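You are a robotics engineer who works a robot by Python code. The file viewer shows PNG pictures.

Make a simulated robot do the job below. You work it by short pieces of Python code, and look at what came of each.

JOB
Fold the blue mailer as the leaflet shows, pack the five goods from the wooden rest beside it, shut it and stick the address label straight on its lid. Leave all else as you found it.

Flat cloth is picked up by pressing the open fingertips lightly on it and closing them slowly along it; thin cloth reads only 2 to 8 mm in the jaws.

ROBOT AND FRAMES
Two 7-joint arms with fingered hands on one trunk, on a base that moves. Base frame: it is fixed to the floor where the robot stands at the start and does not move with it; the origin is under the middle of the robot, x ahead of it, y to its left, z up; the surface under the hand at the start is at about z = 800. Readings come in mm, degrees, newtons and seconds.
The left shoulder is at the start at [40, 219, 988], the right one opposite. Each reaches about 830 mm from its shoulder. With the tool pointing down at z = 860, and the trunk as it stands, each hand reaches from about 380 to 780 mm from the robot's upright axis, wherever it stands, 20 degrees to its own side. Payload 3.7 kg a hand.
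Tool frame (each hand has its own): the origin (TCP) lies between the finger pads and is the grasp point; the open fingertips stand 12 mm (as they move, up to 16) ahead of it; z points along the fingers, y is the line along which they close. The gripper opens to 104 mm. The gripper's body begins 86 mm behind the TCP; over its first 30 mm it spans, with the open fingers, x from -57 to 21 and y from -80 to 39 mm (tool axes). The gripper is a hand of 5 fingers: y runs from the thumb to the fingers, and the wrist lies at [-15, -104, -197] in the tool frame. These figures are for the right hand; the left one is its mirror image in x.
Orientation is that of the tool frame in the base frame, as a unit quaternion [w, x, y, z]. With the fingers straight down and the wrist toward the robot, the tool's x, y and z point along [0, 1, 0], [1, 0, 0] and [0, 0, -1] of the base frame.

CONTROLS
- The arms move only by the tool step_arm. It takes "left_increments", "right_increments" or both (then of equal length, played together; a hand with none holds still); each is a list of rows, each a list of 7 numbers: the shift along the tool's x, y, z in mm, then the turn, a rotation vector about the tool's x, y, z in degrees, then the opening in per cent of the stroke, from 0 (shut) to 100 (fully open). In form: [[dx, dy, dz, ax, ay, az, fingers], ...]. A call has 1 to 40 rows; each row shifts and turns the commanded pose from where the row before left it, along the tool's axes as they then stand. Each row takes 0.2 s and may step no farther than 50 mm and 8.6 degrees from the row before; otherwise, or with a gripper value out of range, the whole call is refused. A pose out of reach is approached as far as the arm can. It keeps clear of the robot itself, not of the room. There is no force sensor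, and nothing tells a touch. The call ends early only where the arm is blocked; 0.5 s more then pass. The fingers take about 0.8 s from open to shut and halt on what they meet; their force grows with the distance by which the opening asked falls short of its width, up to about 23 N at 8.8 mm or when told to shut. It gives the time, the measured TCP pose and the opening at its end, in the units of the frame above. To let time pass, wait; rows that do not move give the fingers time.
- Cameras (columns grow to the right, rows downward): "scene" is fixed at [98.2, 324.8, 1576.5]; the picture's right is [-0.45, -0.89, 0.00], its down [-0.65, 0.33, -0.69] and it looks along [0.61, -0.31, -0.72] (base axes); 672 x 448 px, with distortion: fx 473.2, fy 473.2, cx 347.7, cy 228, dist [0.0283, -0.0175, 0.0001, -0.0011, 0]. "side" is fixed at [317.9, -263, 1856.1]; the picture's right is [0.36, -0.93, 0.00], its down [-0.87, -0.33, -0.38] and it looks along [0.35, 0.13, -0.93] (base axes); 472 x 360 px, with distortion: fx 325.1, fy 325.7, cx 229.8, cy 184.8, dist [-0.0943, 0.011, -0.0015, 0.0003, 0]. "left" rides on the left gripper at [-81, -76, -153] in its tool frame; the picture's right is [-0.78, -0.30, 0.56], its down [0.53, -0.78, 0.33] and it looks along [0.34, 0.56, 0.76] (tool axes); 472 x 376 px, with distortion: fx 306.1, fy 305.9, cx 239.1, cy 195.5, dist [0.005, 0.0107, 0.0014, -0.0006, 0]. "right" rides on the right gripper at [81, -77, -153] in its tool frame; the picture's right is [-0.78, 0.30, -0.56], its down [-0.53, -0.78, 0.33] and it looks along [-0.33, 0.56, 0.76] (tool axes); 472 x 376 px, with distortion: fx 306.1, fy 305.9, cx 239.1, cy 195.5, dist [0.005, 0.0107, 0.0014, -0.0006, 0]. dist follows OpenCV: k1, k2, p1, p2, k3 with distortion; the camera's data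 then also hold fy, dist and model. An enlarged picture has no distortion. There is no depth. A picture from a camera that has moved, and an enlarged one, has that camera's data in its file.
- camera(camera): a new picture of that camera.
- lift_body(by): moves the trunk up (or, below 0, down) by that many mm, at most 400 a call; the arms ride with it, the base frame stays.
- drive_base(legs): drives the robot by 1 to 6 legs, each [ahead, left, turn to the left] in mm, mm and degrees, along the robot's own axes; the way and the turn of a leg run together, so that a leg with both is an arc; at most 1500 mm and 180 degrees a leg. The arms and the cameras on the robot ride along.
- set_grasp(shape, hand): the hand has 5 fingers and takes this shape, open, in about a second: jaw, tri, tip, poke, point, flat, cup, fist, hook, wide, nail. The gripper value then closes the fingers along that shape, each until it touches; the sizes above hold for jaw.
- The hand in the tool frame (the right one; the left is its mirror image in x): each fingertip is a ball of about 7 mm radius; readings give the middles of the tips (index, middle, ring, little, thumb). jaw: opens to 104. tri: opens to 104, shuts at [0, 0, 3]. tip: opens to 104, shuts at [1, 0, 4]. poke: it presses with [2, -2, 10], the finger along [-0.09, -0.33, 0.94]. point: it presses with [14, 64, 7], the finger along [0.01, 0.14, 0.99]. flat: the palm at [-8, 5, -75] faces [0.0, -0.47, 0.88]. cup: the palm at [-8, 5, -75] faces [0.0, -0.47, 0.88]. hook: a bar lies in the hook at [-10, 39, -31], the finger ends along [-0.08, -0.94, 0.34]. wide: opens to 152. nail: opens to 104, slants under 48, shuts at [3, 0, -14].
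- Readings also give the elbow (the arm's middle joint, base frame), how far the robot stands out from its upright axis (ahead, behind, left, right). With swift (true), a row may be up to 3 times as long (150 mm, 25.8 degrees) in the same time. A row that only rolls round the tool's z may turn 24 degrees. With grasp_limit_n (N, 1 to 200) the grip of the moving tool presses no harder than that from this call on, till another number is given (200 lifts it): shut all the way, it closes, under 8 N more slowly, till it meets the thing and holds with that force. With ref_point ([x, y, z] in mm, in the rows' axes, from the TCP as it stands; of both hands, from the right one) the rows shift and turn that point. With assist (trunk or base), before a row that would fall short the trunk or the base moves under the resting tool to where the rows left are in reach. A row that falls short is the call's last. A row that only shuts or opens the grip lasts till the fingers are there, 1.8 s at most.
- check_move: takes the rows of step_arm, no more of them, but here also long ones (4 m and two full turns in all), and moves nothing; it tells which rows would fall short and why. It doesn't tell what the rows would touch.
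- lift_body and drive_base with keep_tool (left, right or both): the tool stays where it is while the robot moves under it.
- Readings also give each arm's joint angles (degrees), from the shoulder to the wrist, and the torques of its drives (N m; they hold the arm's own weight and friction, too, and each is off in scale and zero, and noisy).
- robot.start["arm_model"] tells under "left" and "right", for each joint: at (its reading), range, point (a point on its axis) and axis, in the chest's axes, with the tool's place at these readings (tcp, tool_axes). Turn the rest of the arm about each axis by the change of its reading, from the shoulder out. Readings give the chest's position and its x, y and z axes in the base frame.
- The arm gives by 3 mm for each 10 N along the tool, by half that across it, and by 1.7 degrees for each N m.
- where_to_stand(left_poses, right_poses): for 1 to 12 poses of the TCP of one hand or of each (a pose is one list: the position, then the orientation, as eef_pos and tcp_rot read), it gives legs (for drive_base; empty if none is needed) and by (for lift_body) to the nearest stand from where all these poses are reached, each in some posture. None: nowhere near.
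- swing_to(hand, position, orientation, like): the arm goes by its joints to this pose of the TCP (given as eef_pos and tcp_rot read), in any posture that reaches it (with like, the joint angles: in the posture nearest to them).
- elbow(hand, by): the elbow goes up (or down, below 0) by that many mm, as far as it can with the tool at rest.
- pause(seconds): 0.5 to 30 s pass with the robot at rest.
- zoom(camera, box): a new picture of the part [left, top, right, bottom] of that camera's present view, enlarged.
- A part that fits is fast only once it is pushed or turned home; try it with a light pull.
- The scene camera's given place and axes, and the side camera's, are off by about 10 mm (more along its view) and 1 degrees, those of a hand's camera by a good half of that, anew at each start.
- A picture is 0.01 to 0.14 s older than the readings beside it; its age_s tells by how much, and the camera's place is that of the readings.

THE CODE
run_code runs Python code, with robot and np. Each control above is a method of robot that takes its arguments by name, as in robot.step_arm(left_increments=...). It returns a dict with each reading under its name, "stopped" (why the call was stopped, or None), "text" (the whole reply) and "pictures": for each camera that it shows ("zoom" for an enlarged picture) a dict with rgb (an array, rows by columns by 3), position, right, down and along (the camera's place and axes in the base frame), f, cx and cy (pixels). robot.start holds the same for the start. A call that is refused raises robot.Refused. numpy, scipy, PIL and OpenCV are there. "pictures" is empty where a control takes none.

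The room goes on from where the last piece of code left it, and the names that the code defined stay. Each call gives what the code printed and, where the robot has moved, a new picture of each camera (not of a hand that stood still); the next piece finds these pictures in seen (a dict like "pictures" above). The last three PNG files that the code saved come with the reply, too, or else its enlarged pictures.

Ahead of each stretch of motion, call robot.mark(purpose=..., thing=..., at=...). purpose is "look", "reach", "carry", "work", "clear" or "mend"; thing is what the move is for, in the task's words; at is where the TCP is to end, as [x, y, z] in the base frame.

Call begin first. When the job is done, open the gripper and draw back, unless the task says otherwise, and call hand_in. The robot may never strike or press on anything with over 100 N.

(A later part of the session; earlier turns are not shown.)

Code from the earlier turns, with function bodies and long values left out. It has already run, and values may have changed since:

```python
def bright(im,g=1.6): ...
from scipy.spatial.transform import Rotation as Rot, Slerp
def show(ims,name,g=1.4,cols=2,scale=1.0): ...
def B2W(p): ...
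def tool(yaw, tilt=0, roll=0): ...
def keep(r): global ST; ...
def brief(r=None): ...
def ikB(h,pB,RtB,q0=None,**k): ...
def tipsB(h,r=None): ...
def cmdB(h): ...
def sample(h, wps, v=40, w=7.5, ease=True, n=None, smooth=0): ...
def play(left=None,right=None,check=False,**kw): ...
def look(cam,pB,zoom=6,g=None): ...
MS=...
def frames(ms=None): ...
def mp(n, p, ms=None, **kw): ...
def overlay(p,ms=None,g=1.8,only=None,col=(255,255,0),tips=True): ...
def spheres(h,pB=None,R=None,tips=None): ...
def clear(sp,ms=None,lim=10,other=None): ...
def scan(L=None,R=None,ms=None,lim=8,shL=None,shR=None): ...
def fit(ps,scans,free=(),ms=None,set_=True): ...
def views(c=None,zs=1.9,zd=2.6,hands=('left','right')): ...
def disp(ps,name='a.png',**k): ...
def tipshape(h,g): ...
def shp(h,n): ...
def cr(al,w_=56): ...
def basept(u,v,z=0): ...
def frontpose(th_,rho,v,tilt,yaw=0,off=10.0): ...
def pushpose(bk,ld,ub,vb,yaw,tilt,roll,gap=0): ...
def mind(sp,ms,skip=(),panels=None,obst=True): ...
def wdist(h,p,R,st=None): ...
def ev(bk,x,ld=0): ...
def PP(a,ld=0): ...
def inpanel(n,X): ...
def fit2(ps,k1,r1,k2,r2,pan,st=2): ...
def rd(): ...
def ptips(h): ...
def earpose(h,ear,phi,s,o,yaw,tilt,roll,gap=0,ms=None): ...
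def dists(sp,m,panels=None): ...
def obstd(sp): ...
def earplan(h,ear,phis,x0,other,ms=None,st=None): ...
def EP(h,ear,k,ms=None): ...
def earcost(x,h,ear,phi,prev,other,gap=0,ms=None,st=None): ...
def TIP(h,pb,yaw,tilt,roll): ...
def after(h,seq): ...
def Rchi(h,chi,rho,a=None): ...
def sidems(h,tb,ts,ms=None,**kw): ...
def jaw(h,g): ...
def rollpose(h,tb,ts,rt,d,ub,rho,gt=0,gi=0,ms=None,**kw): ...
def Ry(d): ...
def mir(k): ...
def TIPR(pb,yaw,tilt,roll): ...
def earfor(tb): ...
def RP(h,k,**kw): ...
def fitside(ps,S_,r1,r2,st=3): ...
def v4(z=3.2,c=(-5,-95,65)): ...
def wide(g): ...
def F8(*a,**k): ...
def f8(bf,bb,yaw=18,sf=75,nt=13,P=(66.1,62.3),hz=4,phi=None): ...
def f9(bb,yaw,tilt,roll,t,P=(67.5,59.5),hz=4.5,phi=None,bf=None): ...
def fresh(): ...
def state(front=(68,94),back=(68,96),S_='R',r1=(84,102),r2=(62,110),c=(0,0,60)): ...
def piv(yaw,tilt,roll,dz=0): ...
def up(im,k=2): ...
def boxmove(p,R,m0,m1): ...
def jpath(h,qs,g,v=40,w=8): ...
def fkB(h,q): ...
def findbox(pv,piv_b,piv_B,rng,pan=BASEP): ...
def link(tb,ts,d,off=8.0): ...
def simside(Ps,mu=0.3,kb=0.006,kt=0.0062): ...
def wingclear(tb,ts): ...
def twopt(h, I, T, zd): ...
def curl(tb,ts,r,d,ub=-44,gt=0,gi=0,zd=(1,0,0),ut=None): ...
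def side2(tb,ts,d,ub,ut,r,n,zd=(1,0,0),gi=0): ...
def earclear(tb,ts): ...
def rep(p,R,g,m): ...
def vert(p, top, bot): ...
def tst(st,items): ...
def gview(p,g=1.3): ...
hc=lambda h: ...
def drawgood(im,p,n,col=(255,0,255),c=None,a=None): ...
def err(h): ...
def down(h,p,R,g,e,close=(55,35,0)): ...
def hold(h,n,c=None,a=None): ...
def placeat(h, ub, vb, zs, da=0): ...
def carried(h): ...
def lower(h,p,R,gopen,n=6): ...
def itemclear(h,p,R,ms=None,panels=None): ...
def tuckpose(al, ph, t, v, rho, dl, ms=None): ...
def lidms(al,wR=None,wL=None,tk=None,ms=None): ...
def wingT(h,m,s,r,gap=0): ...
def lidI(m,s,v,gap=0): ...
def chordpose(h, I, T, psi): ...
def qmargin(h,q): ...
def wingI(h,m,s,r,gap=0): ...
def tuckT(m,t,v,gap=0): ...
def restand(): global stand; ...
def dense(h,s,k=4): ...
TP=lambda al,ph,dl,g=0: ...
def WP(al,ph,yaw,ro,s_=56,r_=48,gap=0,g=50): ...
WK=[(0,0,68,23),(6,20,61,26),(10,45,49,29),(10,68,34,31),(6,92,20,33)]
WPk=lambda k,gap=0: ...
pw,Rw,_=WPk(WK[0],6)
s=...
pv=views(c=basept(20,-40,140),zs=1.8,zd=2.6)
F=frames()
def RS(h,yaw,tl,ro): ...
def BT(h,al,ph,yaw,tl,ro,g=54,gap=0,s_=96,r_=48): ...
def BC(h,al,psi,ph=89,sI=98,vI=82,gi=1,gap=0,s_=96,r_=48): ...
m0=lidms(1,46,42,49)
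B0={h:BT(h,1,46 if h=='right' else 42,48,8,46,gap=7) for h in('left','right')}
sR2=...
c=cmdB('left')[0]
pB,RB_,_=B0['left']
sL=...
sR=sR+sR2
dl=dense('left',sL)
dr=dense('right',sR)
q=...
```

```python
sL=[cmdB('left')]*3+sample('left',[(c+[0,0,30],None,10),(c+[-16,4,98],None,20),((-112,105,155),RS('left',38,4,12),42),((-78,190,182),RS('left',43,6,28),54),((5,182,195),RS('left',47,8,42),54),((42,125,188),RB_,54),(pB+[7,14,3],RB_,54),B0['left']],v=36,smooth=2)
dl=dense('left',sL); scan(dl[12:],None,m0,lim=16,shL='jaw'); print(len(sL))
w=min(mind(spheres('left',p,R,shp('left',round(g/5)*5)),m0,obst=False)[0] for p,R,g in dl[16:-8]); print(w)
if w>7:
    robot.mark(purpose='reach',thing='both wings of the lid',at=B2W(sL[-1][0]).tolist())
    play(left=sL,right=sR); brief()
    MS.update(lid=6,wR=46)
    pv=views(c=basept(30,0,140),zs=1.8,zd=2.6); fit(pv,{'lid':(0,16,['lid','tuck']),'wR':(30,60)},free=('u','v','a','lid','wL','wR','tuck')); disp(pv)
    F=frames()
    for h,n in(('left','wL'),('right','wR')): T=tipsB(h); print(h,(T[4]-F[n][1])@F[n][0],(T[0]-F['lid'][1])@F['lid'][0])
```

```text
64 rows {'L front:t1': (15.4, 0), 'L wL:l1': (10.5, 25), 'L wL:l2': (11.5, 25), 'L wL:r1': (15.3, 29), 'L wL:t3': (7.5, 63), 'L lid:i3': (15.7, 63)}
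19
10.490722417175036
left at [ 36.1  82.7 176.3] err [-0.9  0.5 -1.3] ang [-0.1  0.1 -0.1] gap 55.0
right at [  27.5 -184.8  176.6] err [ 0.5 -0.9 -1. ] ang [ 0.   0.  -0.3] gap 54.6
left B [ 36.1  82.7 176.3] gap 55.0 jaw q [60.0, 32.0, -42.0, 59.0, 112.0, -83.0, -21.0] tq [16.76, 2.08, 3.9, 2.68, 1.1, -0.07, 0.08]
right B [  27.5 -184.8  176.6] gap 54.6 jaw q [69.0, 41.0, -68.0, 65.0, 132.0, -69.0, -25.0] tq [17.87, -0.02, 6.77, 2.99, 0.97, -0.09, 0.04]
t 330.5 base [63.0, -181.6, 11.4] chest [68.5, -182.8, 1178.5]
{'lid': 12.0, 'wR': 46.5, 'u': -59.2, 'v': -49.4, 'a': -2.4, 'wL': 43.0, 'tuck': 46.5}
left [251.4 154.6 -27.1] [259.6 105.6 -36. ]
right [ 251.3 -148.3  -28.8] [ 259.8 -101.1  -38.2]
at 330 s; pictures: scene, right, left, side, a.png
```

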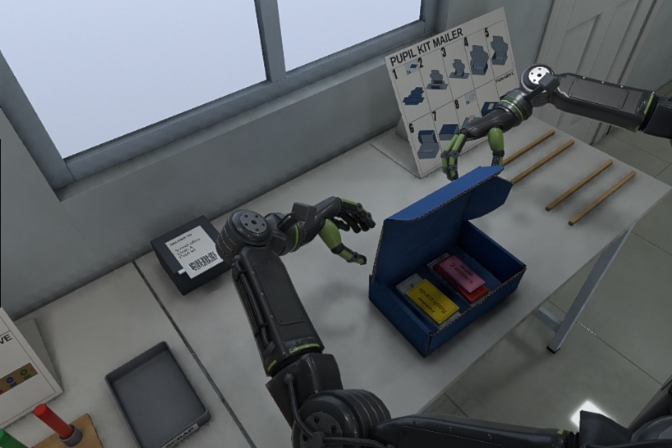

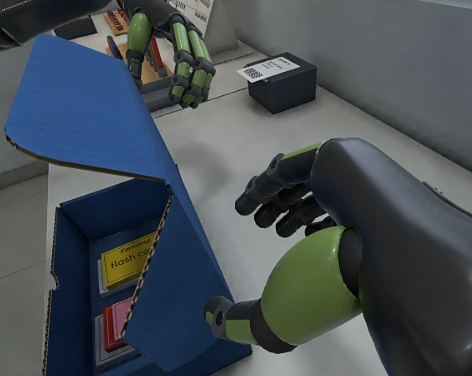

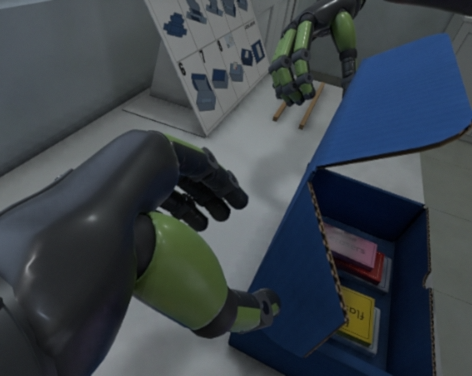

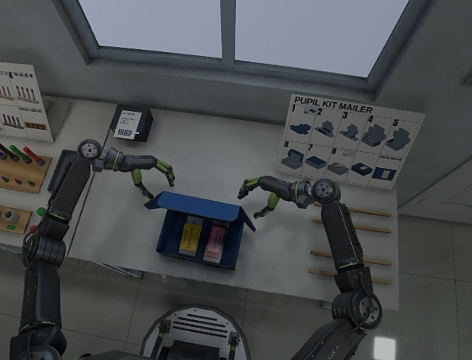

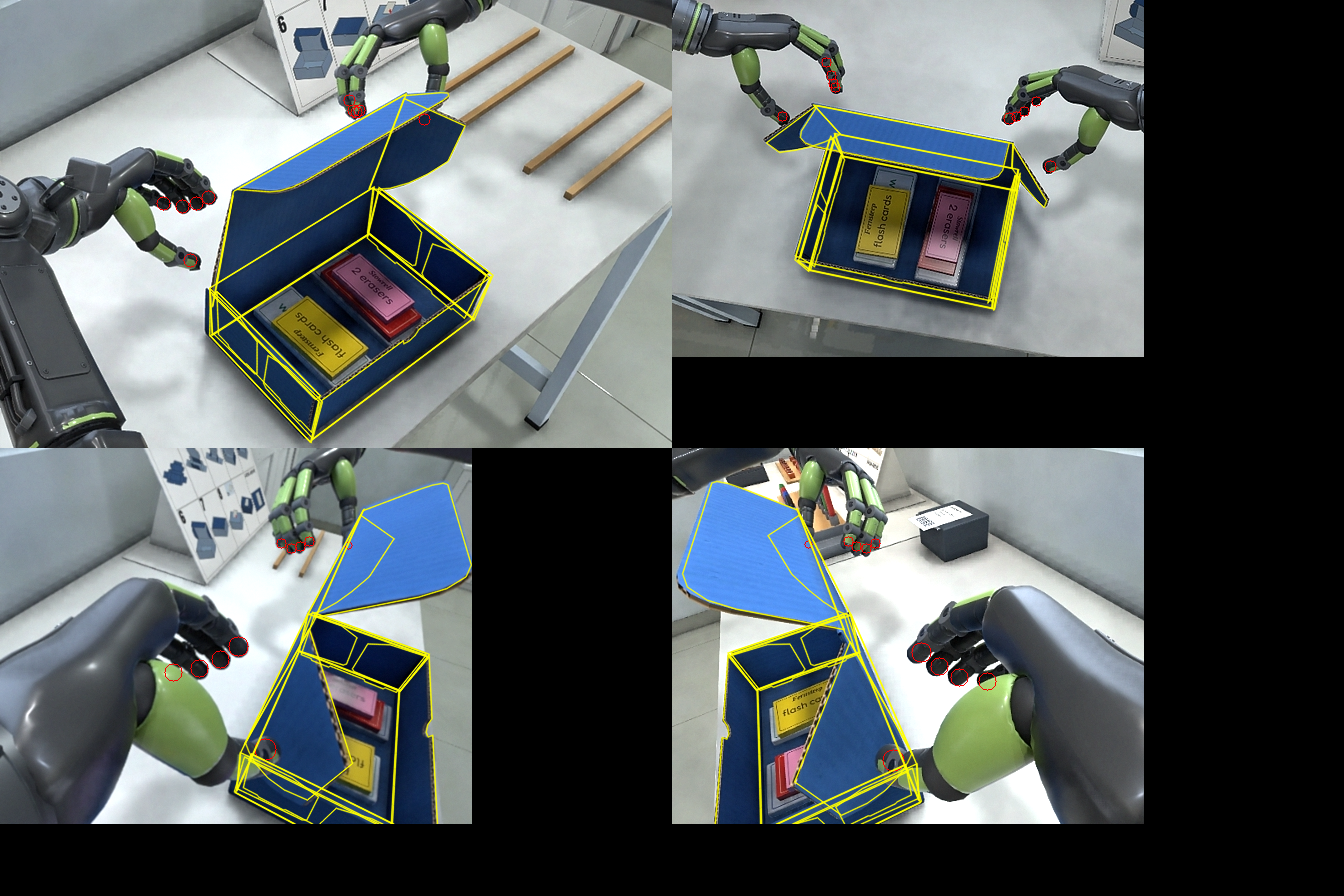

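```python
seq={}
for h in('left','right'):
    K=[BT(h,7,45,48,8,46,gap=1),BT(h,8,58,43,8,46),BT(h,10,74,37,8,45),BC(h,13,43,ph=87,gi=2),BC(h,22,40,ph=88,gi=2)]
    seq[h]=sample(h,K,n=13,smooth=1)
    print(h,[np.round(k[0]).tolist() for k in K])
play(left=seq['left'],right=seq['right'],check=True)
robot.mark(purpose='work',thing='wings and lid of the mailer',at=B2W(seq['right'][-1][0]).tolist())
play(left=seq['left'],right=seq['right'])
MS.update(lid=27,wR=88,wL=88)
def lidfit(r1,tk=None,c=(10,0,120)):
    pv=views(c=basept(*c),zs=1.9,zd=2.7); sc={'lid':(*r1,['lid','tuck'])}
    if tk: sc['tuck']=tk
    fit(pv,{},free=('u','v','a')); fit(pv,sc,free=('u','v','a','lid','wL','wR','tuck','back','front')); disp(pv); return pv
pv=lidfit((18,42)); F=frames()
for h,n in(('left','wL'),('right','wR')): T=tipsB(h); print(h,(T[4]-F[n][1])@F[n][0],(T[0]-F['lid'][1])@F['lid'][0])
```

```text
left [[20.0, 76.0, 174.0], [11.0, 71.0, 172.0], [2.0, 63.0, 169.0], [-6.0, 55.0, 166.0], [-19.0, 56.0, 159.0]]
right [[9.0, -181.0, 174.0], [1.0, -175.0, 172.0], [-8.0, -167.0, 169.0], [-14.0, -158.0, 166.0], [-28.0, -157.0, 159.0]]
every row is in reach
left fingertips at the last pose, as now bent (base frame): [[548.0, -5.0, 972.0], [557.0, 5.0, 961.0], [566.0, 17.0, 953.0], [576.0, 34.0, 953.0], [490.0, 27.0, 948.0]]
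right fingertips at the last pose, as now bent (base frame): [[576.0, -167.0, 972.0], [587.0, -175.0, 962.0], [599.0, -184.0, 954.0], [615.0, -196.0, 954.0], [530.0, -217.0, 949.0]]
left at [-19.6  56.9 157.8] err [-0.4  1.3 -1.2] ang [ 0.2  0.1 -0.1] gap 56.5
right at [ -27.1 -157.7  159.3] err [ 0.9 -0.5  0.3] ang [-0.  -0.2  0. ] gap 55.8
{'u': -59.0, 'v': -49.4, 'a': -2.0}
{'lid': 27.0, 'u': -58.7, 'v': -49.5, 'a': -2.1, 'wL': 88.5, 'wR': 88.5, 'tuck': 47.2, 'back': 85.0, 'front': 86.0}
left [250.8 160.6 -11.9] [252.5  83.1 -10.5]
right [ 251.6 -159.7  -12.1] [254.  -82.8 -12.1]
at 334 s; pictures: scene, right, left, side, a.png
```

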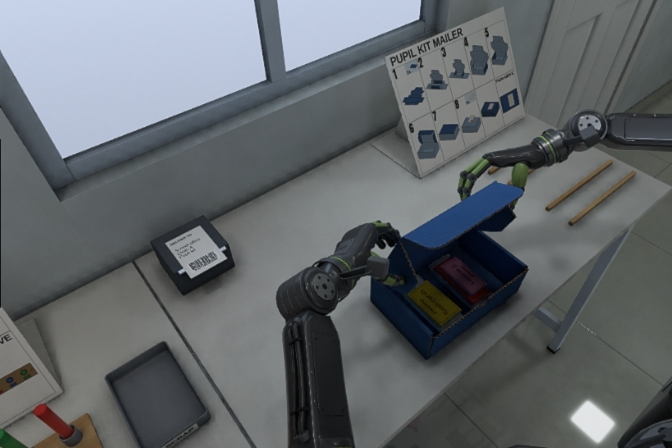

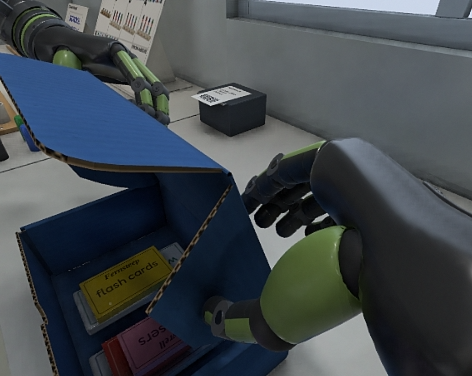

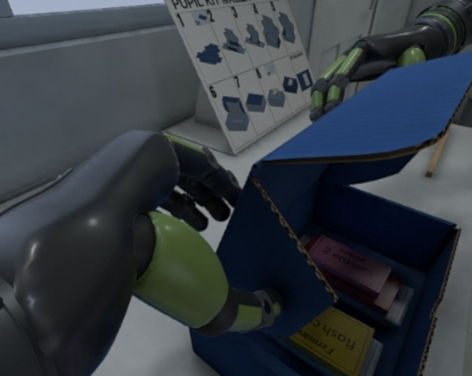

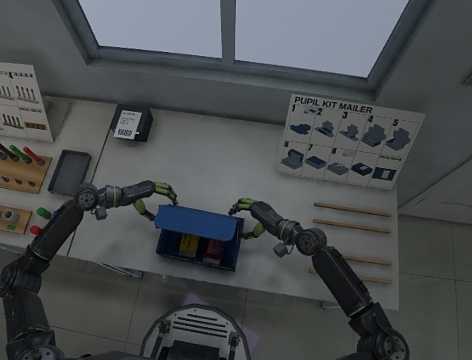

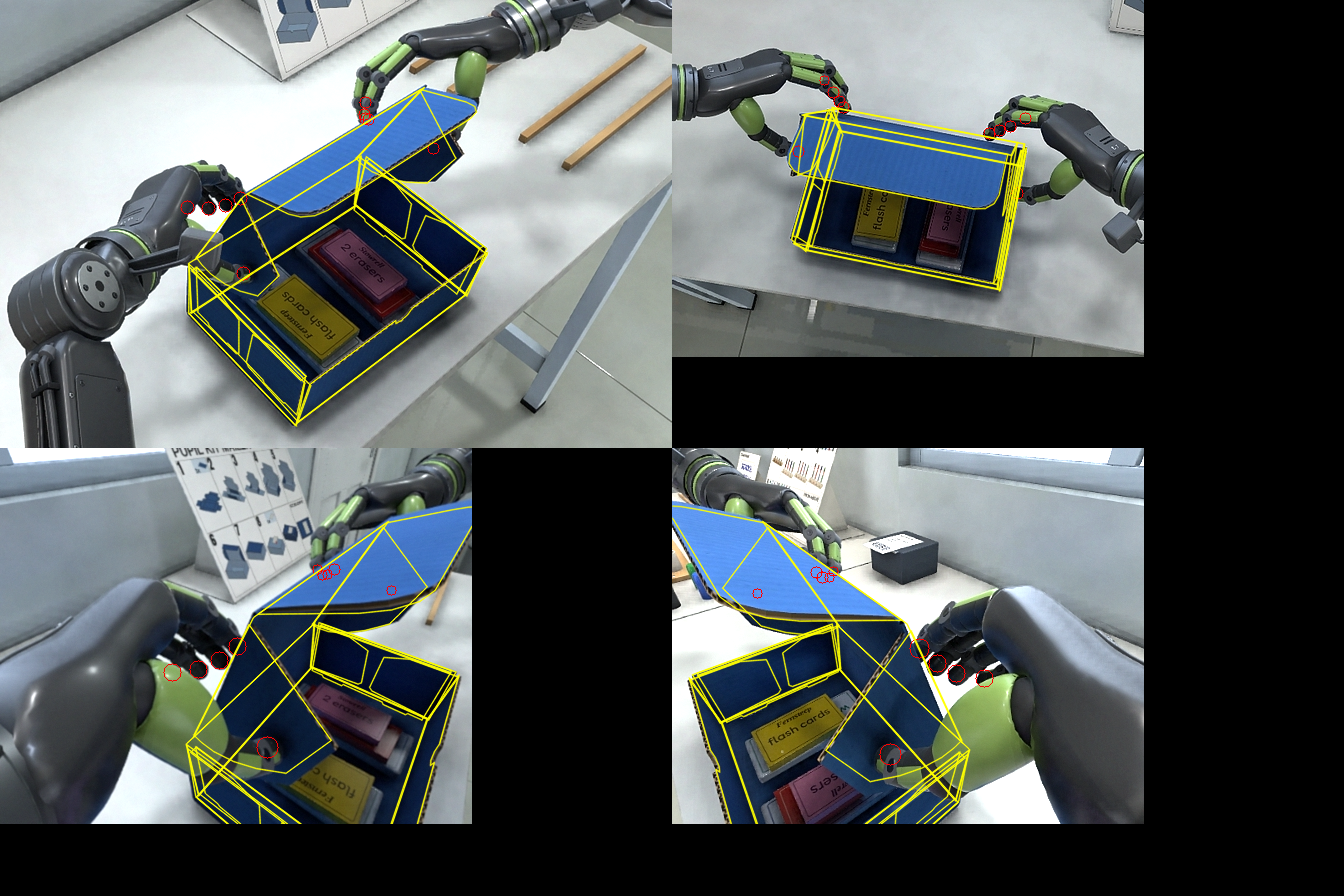

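```python
seq={}
for h in('left','right'):
    K=[BC(h,30,39,ph=89.5,gi=2),BC(h,39,37,ph=90,gi=2),BC(h,48,35,ph=90,gi=2),BC(h,56,33,ph=89.5,gi=2)]
    seq[h]=sample(h,K,n=10,smooth=0)
    p,R,g=K[-1]; print(h,clear(spheres(h,p,R,jaw(h,g)),lidms(56,89,89,47),9))
    q=np.array(ST[h+'_joint angles'])
    for p_,R_,g in seq[h][::3]: q,e=ikB(h,p_,R_,q); print(q.round(),round(e,1))
play(left=seq['left'],right=seq['right'])
MS.update(lid=61)
pv=lidfit((50,70),c=(0,0,90)); F=frames()
for h,n in(('left','wL'),('right','wR')): T=tipsB(h); print(h,(T[4]-F[n][1])@F[n][0],(T[0]-F['lid'][1])@F['lid'][0])
```

```text
left {'lid:i3': 2.2, 'lid:m3': 4.1, 'lid:r3': 8.4, 'wL:t3': 0.2, 'oL:t3': 3.5, 'tL:t3': 2.7, 'iL:t3': 4.0}
[ 38.  46. -37.  96. 106. -52. -10.] 0.0
[ 29.  45. -31.  98. 111. -49. -25.] 0.0
[ 22.  40. -25.  95. 118. -53. -41.] 0.0
[ 20.  36. -22.  90. 122. -61. -53.] 0.0
right {'lid:i3': 2.0, 'lid:m3': 3.8, 'lid:r3': 8.1, 'wR:t3': 0.1, 'oR:t3': 3.7, 'tR:t3': 2.9, 'iR:t3': 4.3}
[ 57.  58. -69. 102. 124. -31. -15.] 0.0
[ 42.  58. -57. 103. 131. -30. -33.] 0.0
[ 29.  53. -44. 100. 135. -36. -51.] 0.0
[ 23.  47. -36.  95. 137. -47. -61.] 0.0
left at [-55.8  56.  116.5] err [-0.  0.  1.] ang [-0.1 -0.3 -0.1] gap 56.8
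right at [ -62.8 -155.2  114.4] err [ 0.5 -0.3 -1.1] ang [ 0.1 -0.1 -0.3] gap 56.7
{'u': -59.9, 'v': -49.2, 'a': -1.5}
{'lid': 57.5, 'u': -61.9, 'v': -49.1, 'a': -1.7, 'wL': 89.0, 'wR': 88.2, 'tuck': 40.2, 'back': 85.0, 'front': 87.0}
left [245.3 162.6 -10.9] [251.7  81.4  -8.7]
right [ 245.3 -165.   -10.6] [250.2 -82.9  -7.1]
at 336 s; pictures: scene, right, left, side, a.png
```

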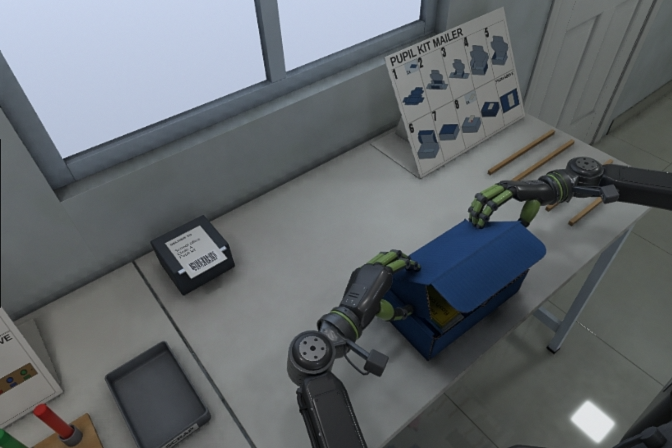

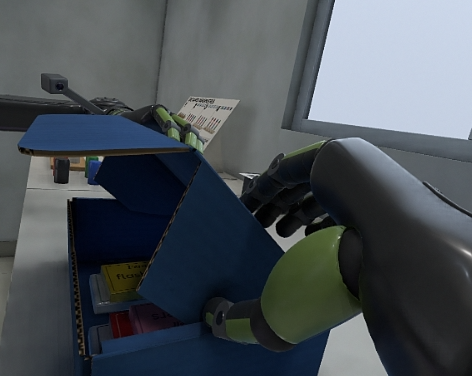

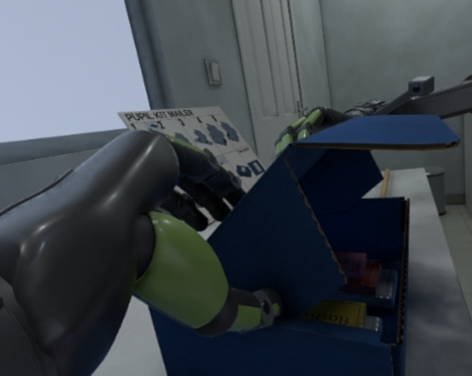

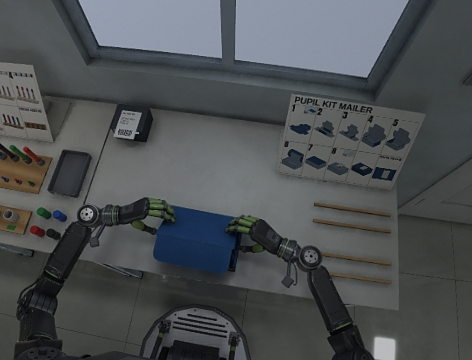

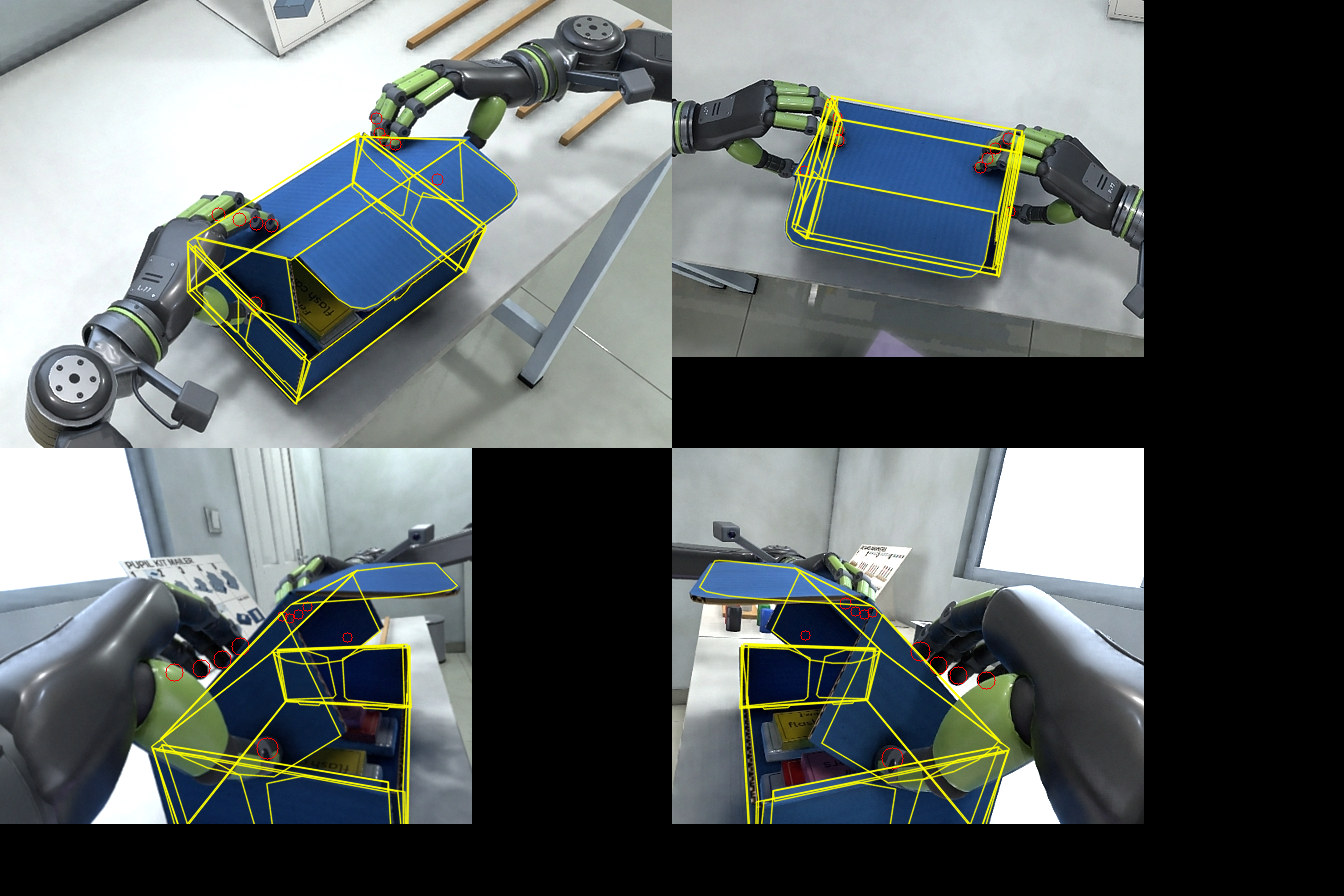

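```python
cpt=mp('lid',(300,0,0))
a=look('left',mp('lid',(300,100,20)),1.6); b=look('right',mp('lid',(300,-100,20)),1.6); c_=look('scene',mp('lid',(290,80,0)),4); d=look('side',mp('lid',(290,0,0)),4.5)
pv=[c_,d,a,b]
fit(pv,{'lid':(52,66,['lid','wL','wR']),'tuck':(30,55)},free=('u','v','a','lid','tuck','wL','wR','back'))
show([overlay(p,g=2.2,only=['lid','tuck','wL','wR','front','tL','tR']) for p in pv],'a.png',g=1)
show([bright(p['rgb'],2.4) for p in (a,b)],'b.png',g=1,scale=1.5)
```

```text
{'lid': 56.0, 'tuck': 45.2, 'u': -66.3, 'v': -49.4, 'a': -1.6, 'wL': 87.0, 'wR': 88.2, 'back': 85.0}
at 336 s; pictures: a.png, b.png
```

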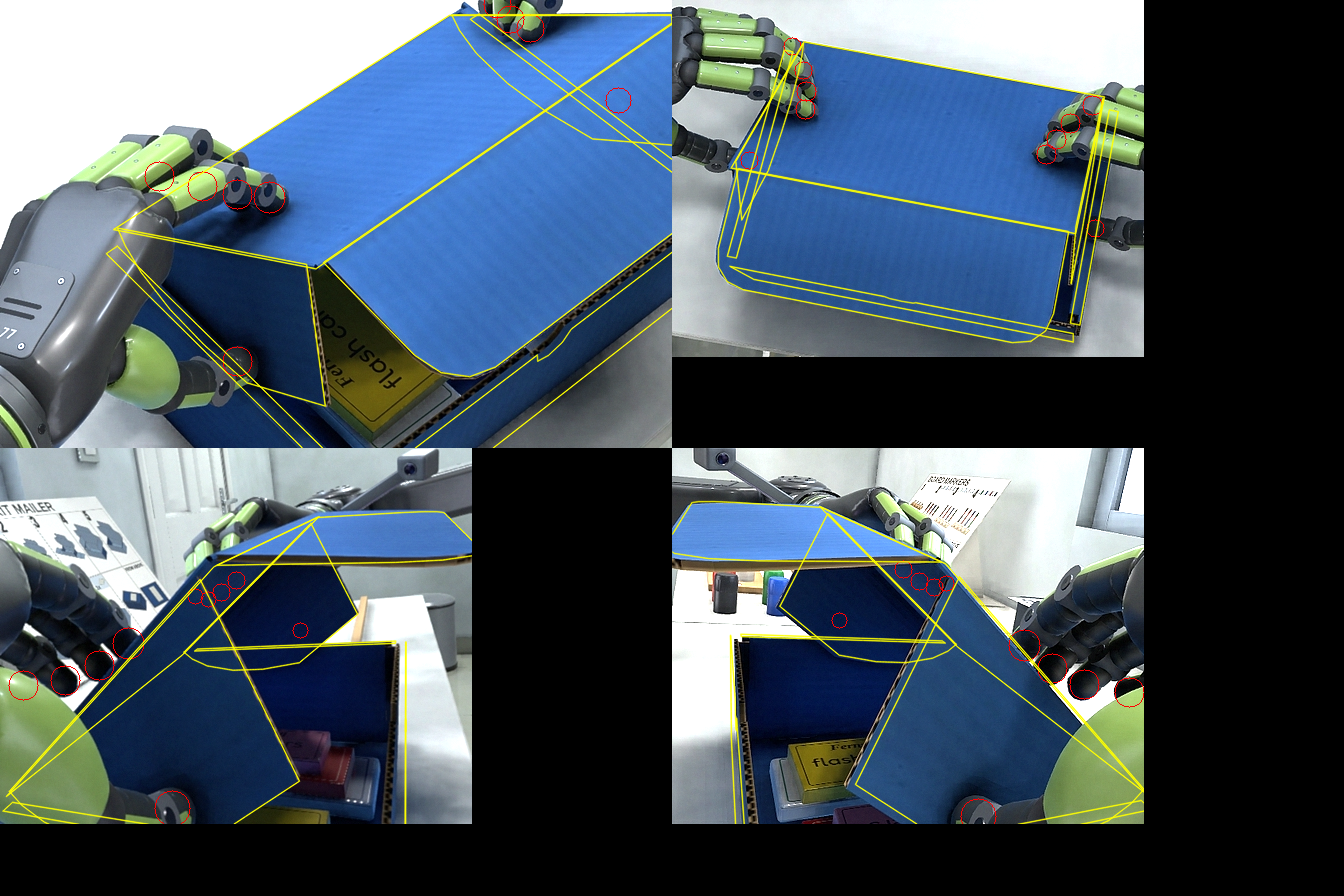

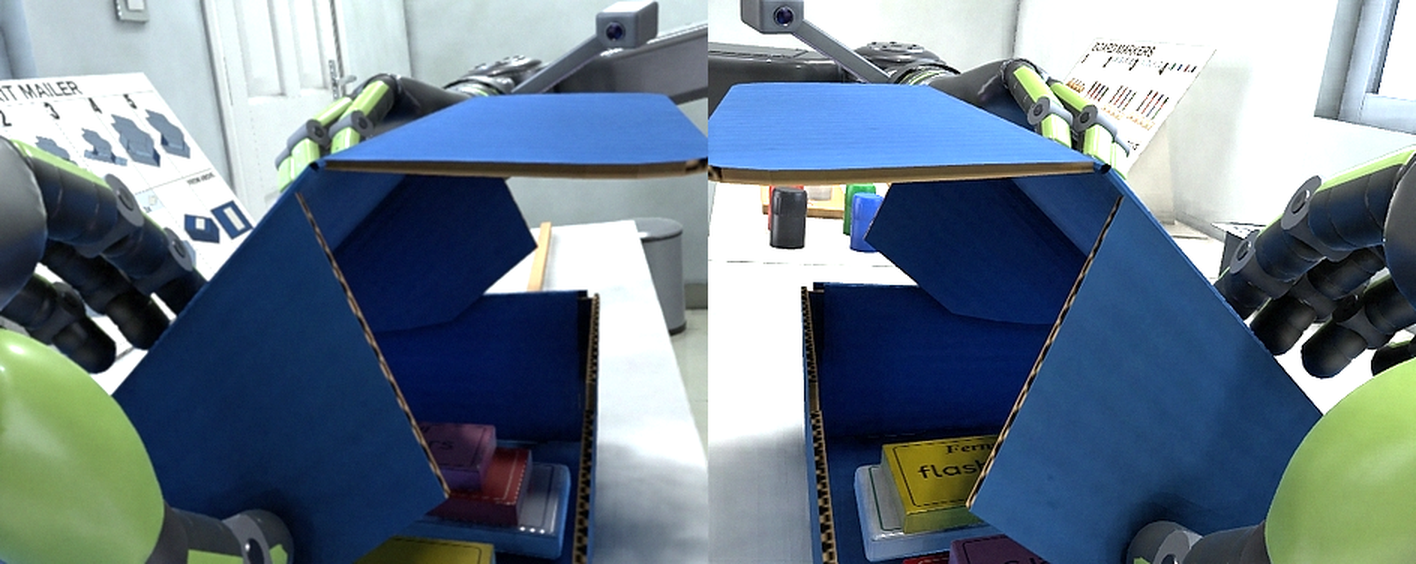

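```python
MS.update(u=-62,back=88.3,lid=52.7,tuck=45)
pv=views(c=basept(0,0,90),zs=1.9,zd=2.7); fit(pv,{},free=('u','v','a','back','lid','tuck','front'))
seq={}
for h,n in(('left','wL'),('right','wR')):
    al=MS['lid']+MS['back']-90; F=frames(); I=(tipsB(h)[0]-F['lid'][1])@F['lid'][0]; sI=I[0]-155.5; vI=abs(I[1]); print(h,al,I)
    kw=dict(sI=sI,vI=vI,ph=88)
    K=[BC(h,al+0.5,33,gi=-1,gap=6,s_=92,r_=47,**kw),BC(h,55,33,gi=-1,gap=11,s_=96,r_=39,**kw),BC(h,58,33,gi=-1,gap=13,s_=98,r_=33,**kw),BC(h,58,33,gi=11,gap=14,s_=98,r_=21,**kw)]
    seq[h]=sample(h,K[:1],n=2)
    with after(h,seq[h]): seq[h]+=sample(h,K[1:3],n=4)
    with after(h,seq[h]): seq[h]+=sample(h,K[3:],n=4)
    print([round(k[2]) for k in K],[clear(spheres(h,p,R,jaw(h,g)),lidms(a_,88,88),5) for (p,R,g),a_ in zip(K,(al,55,58,58))])
play(left=seq['left'],right=seq['right'])
MS.update(lid=57)
pv=lidfit((44,66),c=(0,0,90)); F=frames()
for h,n in(('left','wL'),('right','wR')): T=tipsB(h); print(h,(T[4]-F[n][1])@F[n][0],(T[0]-F['lid'][1])@F['lid'][0])
```

```text
{'u': -61.7, 'v': -49.1, 'a': -1.8, 'back': 88.3, 'lid': 52.7, 'tuck': 45.5, 'front': 87.0}
left 51.0 [248.5  81.5  -8.6]
[55, 53, 51, 51] [{'lid:i3': -1.8, 'lid:m3': 0.7}, {'lid:i3': -1.0, 'lid:m3': -0.0, 'lid:r3': 4.0}, {'lid:i3': -1.0, 'lid:m3': -1.1, 'lid:r3': 2.0}, {}]
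right 51.0 [246.6 -82.9  -7.3]
[54, 52, 50, 50] [{'lid:i3': -2.0, 'lid:m3': 0.4}, {'lid:i3': -0.9, 'lid:m3': -0.0, 'lid:r3': 3.8}, {'lid:i3': -0.9, 'lid:m3': -1.2, 'lid:r3': 1.9}, {}]
left at [-53.6  61.8 127.6] err [-0.6 -0.4 -0. ] ang [-0.2  0.1  0.1] gap 52.3
right at [ -58.3 -161.7  127.8] err [ 1.  -0.3  0.7] ang [ 0.4 -0.2 -0.1] gap 50.7
{'u': -63.5, 'v': -49.1, 'a': -1.2}
{'lid': 51.8, 'u': -64.1, 'v': -48.8, 'a': -1.1, 'wL': 86.5, 'wR': 93.5, 'tuck': 44.8, 'back': 88.3, 'front': 87.0}
left [247.5 144.3 -23.1] [248.   81.8  -9.1]
right [ 248.2 -142.3  -28.8] [246.9 -83.4  -9.5]
at 339 s; pictures: scene, right, left, side, a.png
```

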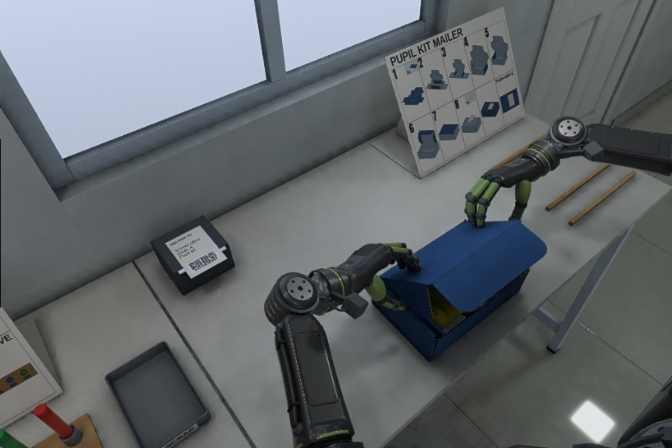

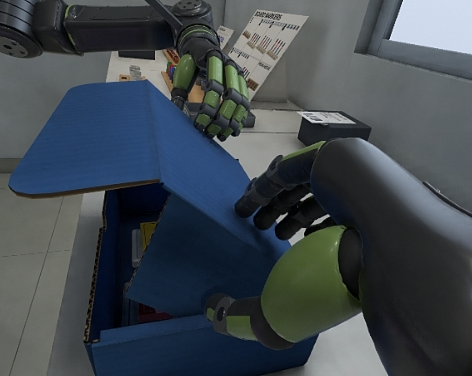

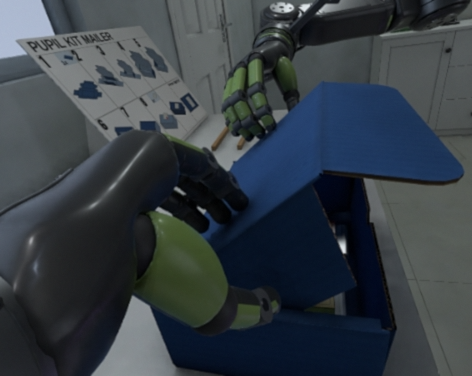

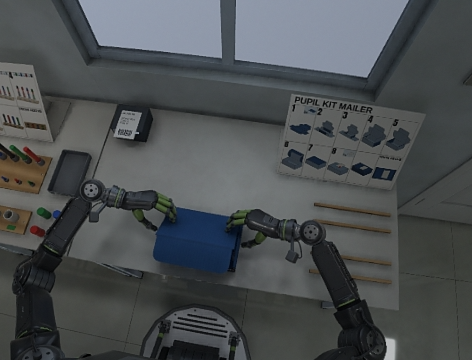

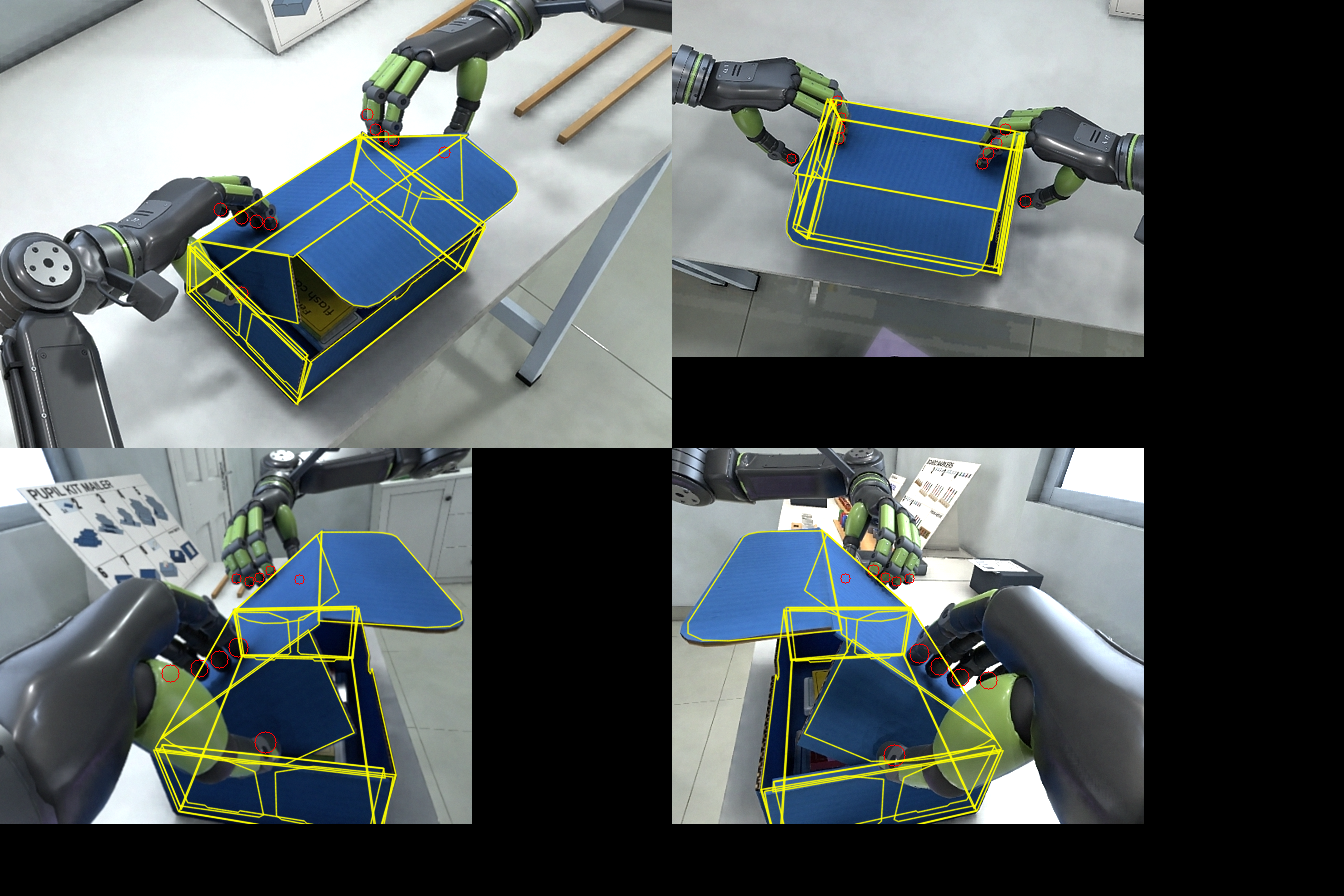

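```python
MS.update(wL=88,wR=88)
def TG(al,ph,psi=6,t=46,vT=-8,sI=120,vI=20,gi=0,gt=1,back=None):
    m=lidms(al,88,88,ph,ms={**MS,'back':back or MS['back']}); return chordpose('right',lidI(m,sI,vI,gi),tuckT(m,t,vT,gt),psi)
q=np.array([60,40,-70,120,60,-70,40.])
for al,ph in[(51,45),(52,65),(53,85),(55,103),(62,103),(68,101)]:
    p,R,g=TG(al,ph); q,e=ikB('right',p,R,q); print(al,ph,round(g),p.round(),np.round(Rot.from_matrix(tool(MS['a']).T@R).as_euler('ZXY',degrees=True)),q.round(),round(wdist('right',p,R)),clear(spheres('right',p,R,jaw('right',g)),lidms(al,88,88,ph),8,spheres('left') if ph==45 else None),mp('tuck',(383.3,0,-1.5),lidms(al,88,88,ph))-basept(0,0))
spR=spheres('right',*TG(51,45)[:2],jaw('right',TG(51,45)[2]))
m=lidms(51,88,88,45)
for yaw in(45,60,75):
  for tl in(0,-15):
    for ro in(15,28):
        R=RS('left',yaw,tl,ro); T=mp('back',(78.5+62,-5,-11),m); p=T-R@jaw('left',30)[4]; sp=spheres('left',p,R,jaw('left',30))
        print(yaw,tl,ro,round(wdist('left',p,R)),ikB('left',p,R,[60,30,-50,80,100,-70,-20])[0].round(),clear(sp,m,8,spR))
```

```text
51 45 68 [-107.  -45.  171.] [-16.  14.   5.] [ 76.  22. -74. 115.  62. -95.  74.] 365 {'lid:i3': 0.0, 'lid:m3': 1.6, 'lid:r3': 6.4, 'tuck:t3': 0.5} [-110.6    2.1  166.9]
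52 65 65 [-108.  -45.  162.] [-16.   3.   6.] [ 75.  26. -78. 125.  48. -91.  80.] 323 {'lid:i3': 0.0, 'lid:m3': 1.5, 'lid:r3': 6.1, 'tuck:t3': 0.5} [-105.     2.   139.4]
53 85 60 [-107.  -45.  152.] [-17.  -9.   7.] [ 71.  29. -83. 131.  31. -87.  83.] 291 {'lid:i3': 0.1, 'lid:m3': 1.8, 'lid:r3': 6.3, 'tuck:t3': 0.6} [-90.8   1.7 116.2]
55 103 53 [-105.  -46.  143.] [-20. -20.   8.] [ 66.  34. -88. 135.  12. -80.  85.] 273 {'lid:i3': -0.0, 'lid:m3': 2.0, 'lid:r3': 6.6, 'tuck:t3': 0.5} [-72.7   1.4  98.2]
62 103 53 [-112.  -46.  127.] [-21. -26.   9.] [ 60.  36. -92. 136.  -2. -76.  87.] 267 {'lid:i3': -0.0, 'lid:m3': 1.4, 'lid:r3': 5.4, 'tuck:t3': 0.5} [-74.2   1.4  79.3]
68 101 54 [-117.  -46.  114.] [-21. -31.   9.] [ 56.  37. -95. 136. -13. -73.  89.] 270 {'front:t3': 7.9, 'lid:i3': -0.2, 'lid:m3': 0.6, 'lid:r3': 4.0, 'tuck:t3': 0.4} [-76.1   1.5  63.5]
45 0 15 520 [ 59.  18. -62.  73.  70. -59.   2.] {'back:t2': -8.1, 'back:t3': -6.1, 'lid:t2': -8.8, 'lid:t3': -6.8, 'HAND cam/m1': -11.5}
45 0 28 547 [ 59.  17. -59.  63.  86. -60.  -7.] {'back:t2': -6.9, 'back:t3': -4.9, 'lid:t2': -6.9, 'lid:t3': -4.9}
45 -15 15 560 [ 67.   9. -68.  58.  76. -70.   2.] {'back:t2': -4.1, 'back:t3': -2.2, 'lid:t2': -4.4, 'lid:t3': -2.4, 'HAND cam/l1': 14.3}
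45 -15 28 580 [ 66.   8. -64.  48.  86. -71.  -4.] {'back:t2': -2.3, 'back:t3': -0.7, 'lid:t2': -2.4, 'lid:t3': -0.4}
60 0 15 546 [ 62.  14. -63.  64.  83. -64. -20.] {'back:t2': -6.8, 'back:t3': -4.8, 'lid:t2': -7.0, 'lid:t3': -5.0, 'HAND cam/i1': -1.9}
60 0 28 580 [ 63.   9. -58.  47.  95. -70. -28.] {'back:t2': -3.8, 'back:t3': -1.8, 'lid:t2': -3.7, 'lid:t3': -1.7}
60 -15 15 578 [ 69.   5. -69.  49.  82. -74. -17.] {'back:t2': -3.0, 'back:t3': -1.4, 'lid:t2': -3.2, 'lid:t3': -1.2, 'HAND cam/l1': 14.6}
60 -15 28 607 [ 71.  -1. -63.  29.  91. -79. -26.] {'back:t2': -0.3, 'back:t3': 0.4, 'lid:t2': -0.4, 'lid:t3': 1.6}
75 0 15 572 [ 65.   9. -62.  52.  91. -72. -40.] {'back:i3': 7.8, 'back:t2': -4.2, 'back:t3': -2.2, 'lid:t2': -4.2, 'lid:t3': -2.2, 'HAND cam/i1': 13.1}
75 0 28 612 [ 70.  -3. -57.  22.  97. -83. -52.] {'back:i3': 8.0, 'back:t2': -0.4, 'back:t3': 0.5, 'lid:t2': -0.3, 'lid:t3': 1.7}
75 -15 15 595 [ 71.  -0. -68.  39.  86. -79. -36.] {'back:i3': 7.8, 'back:t2': -1.7, 'back:t3': -0.6, 'lid:t2': -1.8, 'lid:t3': 0.2, 'HAND cam/m1': 16.1}
75 -15 28 630 [ 76. -12. -72.   8. 100. -85. -48.] {'back:t2': 1.7, 'back:t3': 0.5, 'lid:t2': 1.7, 'lid:t3': 3.4}
at 339 s; pictures: none, as the robot has not moved
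```

```python
sps=[]
for al,ph in[(51,45),(55,103),(68,101)]:
    p,R,g=TG(al,ph,vT=-15,vI=12); sps.append(spheres('right',p,R,jaw('right',g)))
def hh(a,b):
    d=np.linalg.norm(a[0][:,None]-b[0][None],axis=2)-a[1][:,None]-b[1][None]; i,j=np.unravel_index(d.argmin(),d.shape); return round(float(d[i,j])),a[2][i],b[2][j]
m=lidms(51,88,88,45); res=[]
for yaw in(10,25,40):
  for tl in(0,-15,-30):
    for ro in(35,48):
        R=RS('left',yaw,tl,ro); t=jaw('left',25)
        for off in np.arange(30,8,-1.):
            T=mp('back',(78.5+62,0,-off),m); p=T-R@t[4]; sp=spheres('left',p,R,t); d=mind(sp,m)
            if d[0]<0.5: break
        print(yaw,tl,ro,'off',off,d[1],round(wdist('left',p,R)),np.round(R[:,2],2),min(hh(sp,s) for s in sps),ikB('left',p,R,[60,30,-50,80,100,-70,-20])[0].round())
print(np.round(cmdB('left')[1][:,2],2))
```

```text
10 0 35 off 25.0 back:t2 488 [-0.1 -0.6 -0.8] (22, 'cam', 'i1') [ 42.  19. -44.  83.  50. -55.  38.]
10 0 48 off 24.0 back:t2 501 [-0.1 -0.7 -0.7] (47, 'cam', 'i1') [ 43.  24. -48.  79.  69. -42.  33.]
10 -15 35 off 19.0 back:t2 519 [-0.3 -0.5 -0.8] (60, 'cam', 'm1') [ 54.  20. -55.  74.  64. -61.  43.]
10 -15 48 off 19.0 back:t2 522 [-0.3 -0.7 -0.7] (74, 'cam', 'i1') [ 51.  23. -56.  72.  78. -51.  40.]
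10 -30 35 off 13.0 lid:t2 556 [-0.5 -0.5 -0.7] (82, 't1', 'm2') [ 62.  15. -63.  59.  78. -69.  42.]
10 -30 48 off 14.0 back:t2 550 [-0.5 -0.7 -0.6] (88, 't1', 'm2') [ 57.  19. -59.  62.  85. -62.  43.]
25 0 35 off 22.0 back:t2 520 [-0.2 -0.5 -0.8] (35, 'cam', 'i1') [ 52.  22. -55.  73.  75. -51.  17.]
25 0 48 off 20.0 back:t2 539 [-0.3 -0.7 -0.7] (65, 'cam', 'i1') [ 50.  21. -52.  66.  93. -49.   6.]
25 -15 35 off 17.0 back:t2 550 [-0.4 -0.4 -0.8] (65, 'cam', 'm1') [ 60.  17. -61.  62.  81. -63.  21.]
25 -15 48 off 16.0 back:t2 560 [-0.5 -0.6 -0.7] (85, 'cam', 'i1') [ 57.  18. -57.  58.  92. -60.  16.]
25 -30 35 off 11.0 lid:t2 586 [-0.6 -0.3 -0.7] (85, 't1', 'm2') [ 67.   9. -65.  45.  86. -74.  21.]
25 -30 48 off 11.0 back:t2 587 [-0.6 -0.5 -0.6] (92, 't1', 'm2') [ 63.  11. -60.  44.  93. -71.  20.]
40 0 35 off 19.0 back:t2 554 [-0.4 -0.4 -0.8] (49, 'cam', 'i1') [ 57.  17. -57.  60.  91. -59.  -7.]
40 0 48 off 16.0 back:t2 579 [-0.5 -0.6 -0.7] (80, 'cam', 'i1') [ 56.  14. -51.  48. 102. -65. -15.]
40 -15 35 off 14.0 back:t2 580 [-0.5 -0.3 -0.8] (69, 'cam', 'm1') [ 64.  10. -61.  47.  90. -70.  -0.]
40 -15 48 off 12.0 back:t2 596 [-0.6 -0.5 -0.7] (92, 't1', 'm2') [ 63.   8. -56.  37.  99. -73.  -6.]
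40 -30 35 off 10.0 back:t3 614 [-0.7 -0.2 -0.7] (86, 'cam', 'l1') [ 72.  -4. -64.  19.  89. -81.  -5.]
40 -30 48 off 10.0 back:t3 623 [-0.7 -0.3 -0.6] (96, 't1', 'm2') [ 72.  -6. -53.   8.  90. -83.  -8.]
[-0.4 -0.6 -0.7]
at 339 s; pictures: none, as the robot has not moved
```

```python
KW=dict(vT=-15,vI=12)
al0=MS['lid']+MS['back']-90; m=lidms(al0,88,88,45)
pt,Rt,gt=TG(al0+1.5,44,gt=4,gi=0,**KW)
c,Rc,gc=cmdB('right'); mid=Slerp([0,1],Rot.from_matrix([Rc,Rt]))
sR=sample('right',[(c+[6,-8,22],mid(0.12).as_matrix(),54),(c+[-12,-5,72],mid(0.5).as_matrix(),62),(pt+[4,-55,36],mid(0.9).as_matrix(),gt),(pt+[2,-6,18],Rt,gt),(pt+[0,0,5],Rt,gt),(pt,Rt,gt)],v=26,w=7.5,smooth=1)
scan(None,dense('right',sR)[3:],m,lim=10,shR='jaw')
RLb=RS('left',25,-20,40); t=jaw('left',25); pLb=mp('back',(78.5+60,-18,-17),m)-RLb@t[4]
c,Rc,gc=cmdB('left'); mid=Slerp([0,1],Rot.from_matrix([Rc,RLb]))
sL=sample('left',[(c+[14,6,14],mid(0.1).as_matrix(),48),(c+[62,-2,16],mid(0.5).as_matrix(),32),(pLb+[22,60,45],mid(0.9).as_matrix(),25),(pLb+[14,6,10],RLb,25),(pLb+[4,0,0],RLb,25),(pLb,RLb,25)],v=26,w=7.5,smooth=1)
spR=spheres('right',pt,Rt,jaw('right',gt))
print(len(sR),len(sL)); print([(round(mind(spheres('left',p,R,jaw('left',g)),m)[0]),hh(spheres('left',p,R,jaw('left',g)),spR)[0]) for p,R,g in dense('left',sL,2)])
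play(left=[cmdB('left')]*len(sR)+sL,right=sR,check=True)
```

```text
45 rows {'R lid:i3': (-2.9, 44), 'R lid:m3': (-1.4, 44), 'R tuck:t3': (0.4, 44), 'R lid:r3': (3.3, 44)}
12 13
[(6, 54), (12, 57), (16, 62), (16, 67), (14, 72), (14, 77), (15, 81), (17, 86), (18, 90), (20, 94), (22, 98), (24, 97), (26, 97), (27, 96), (28, 96), (30, 98), (30, 99), (30, 102), (28, 101), (27, 99), (23, 96), (21, 94), (17, 91), (12, 89), (7, 85), (2, 79)]
every row is in reach
left fingertips at the last pose, as now bent (base frame): [[646.0, -114.0, 845.0], [645.0, -101.0, 834.0], [647.0, -86.0, 827.0], [654.0, -67.0, 825.0], [585.0, -93.0, 864.0]]
right fingertips at the last pose, as now bent (base frame): [[483.0, -90.0, 962.0], [490.0, -105.0, 960.0], [498.0, -121.0, 963.0], [510.0, -133.0, 972.0], [427.0, -123.0, 980.0]]
at 339 s; pictures: scene, side
```

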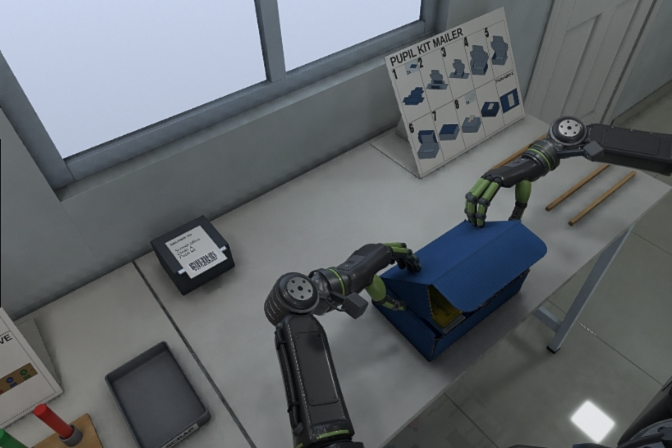

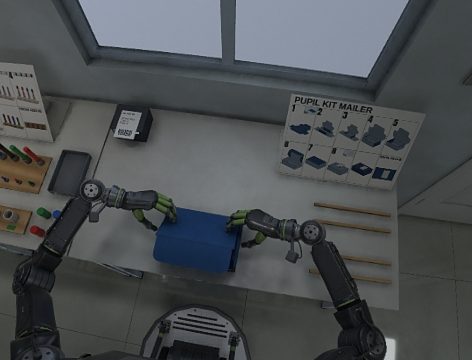

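```python
robot.mark(purpose='reach',thing='tuck flap of the mailer',at=B2W(pt).tolist())
play(right=sR)
pv=lidfit((44,60),c=(0,0,100)); F=frames()
T=tipsB('right'); print((T[4]-F['tuck'][1])@F['tuck'][0],(T[:3]-F['lid'][1])@F['lid'][0]); T=tipsB('left'); print((T[0]-F['lid'][1])@F['lid'][0])
```

```text
right at [-104.8  -50.6  173.3] err [2.9 1.9 1.2] ang [-0.1 -0.1 -0.2] gap 73.6
{'u': -64.2, 'v': -48.8, 'a': -1.1}
{'lid': 52.0, 'u': -63.9, 'v': -48.9, 'a': -1.1, 'wL': 86.2, 'wR': 89.8, 'tuck': 45.2, 'back': 88.3, 'front': 86.5}
[355.8 -12.6 -12.3] [[274.1  13.8  -9.7]
 [270.2  -2.1 -10.4]
 [268.  -19.7 -16.6]]
[247.4  80.6  -9.5]
at 342 s; pictures: scene, right, side, a.png
```

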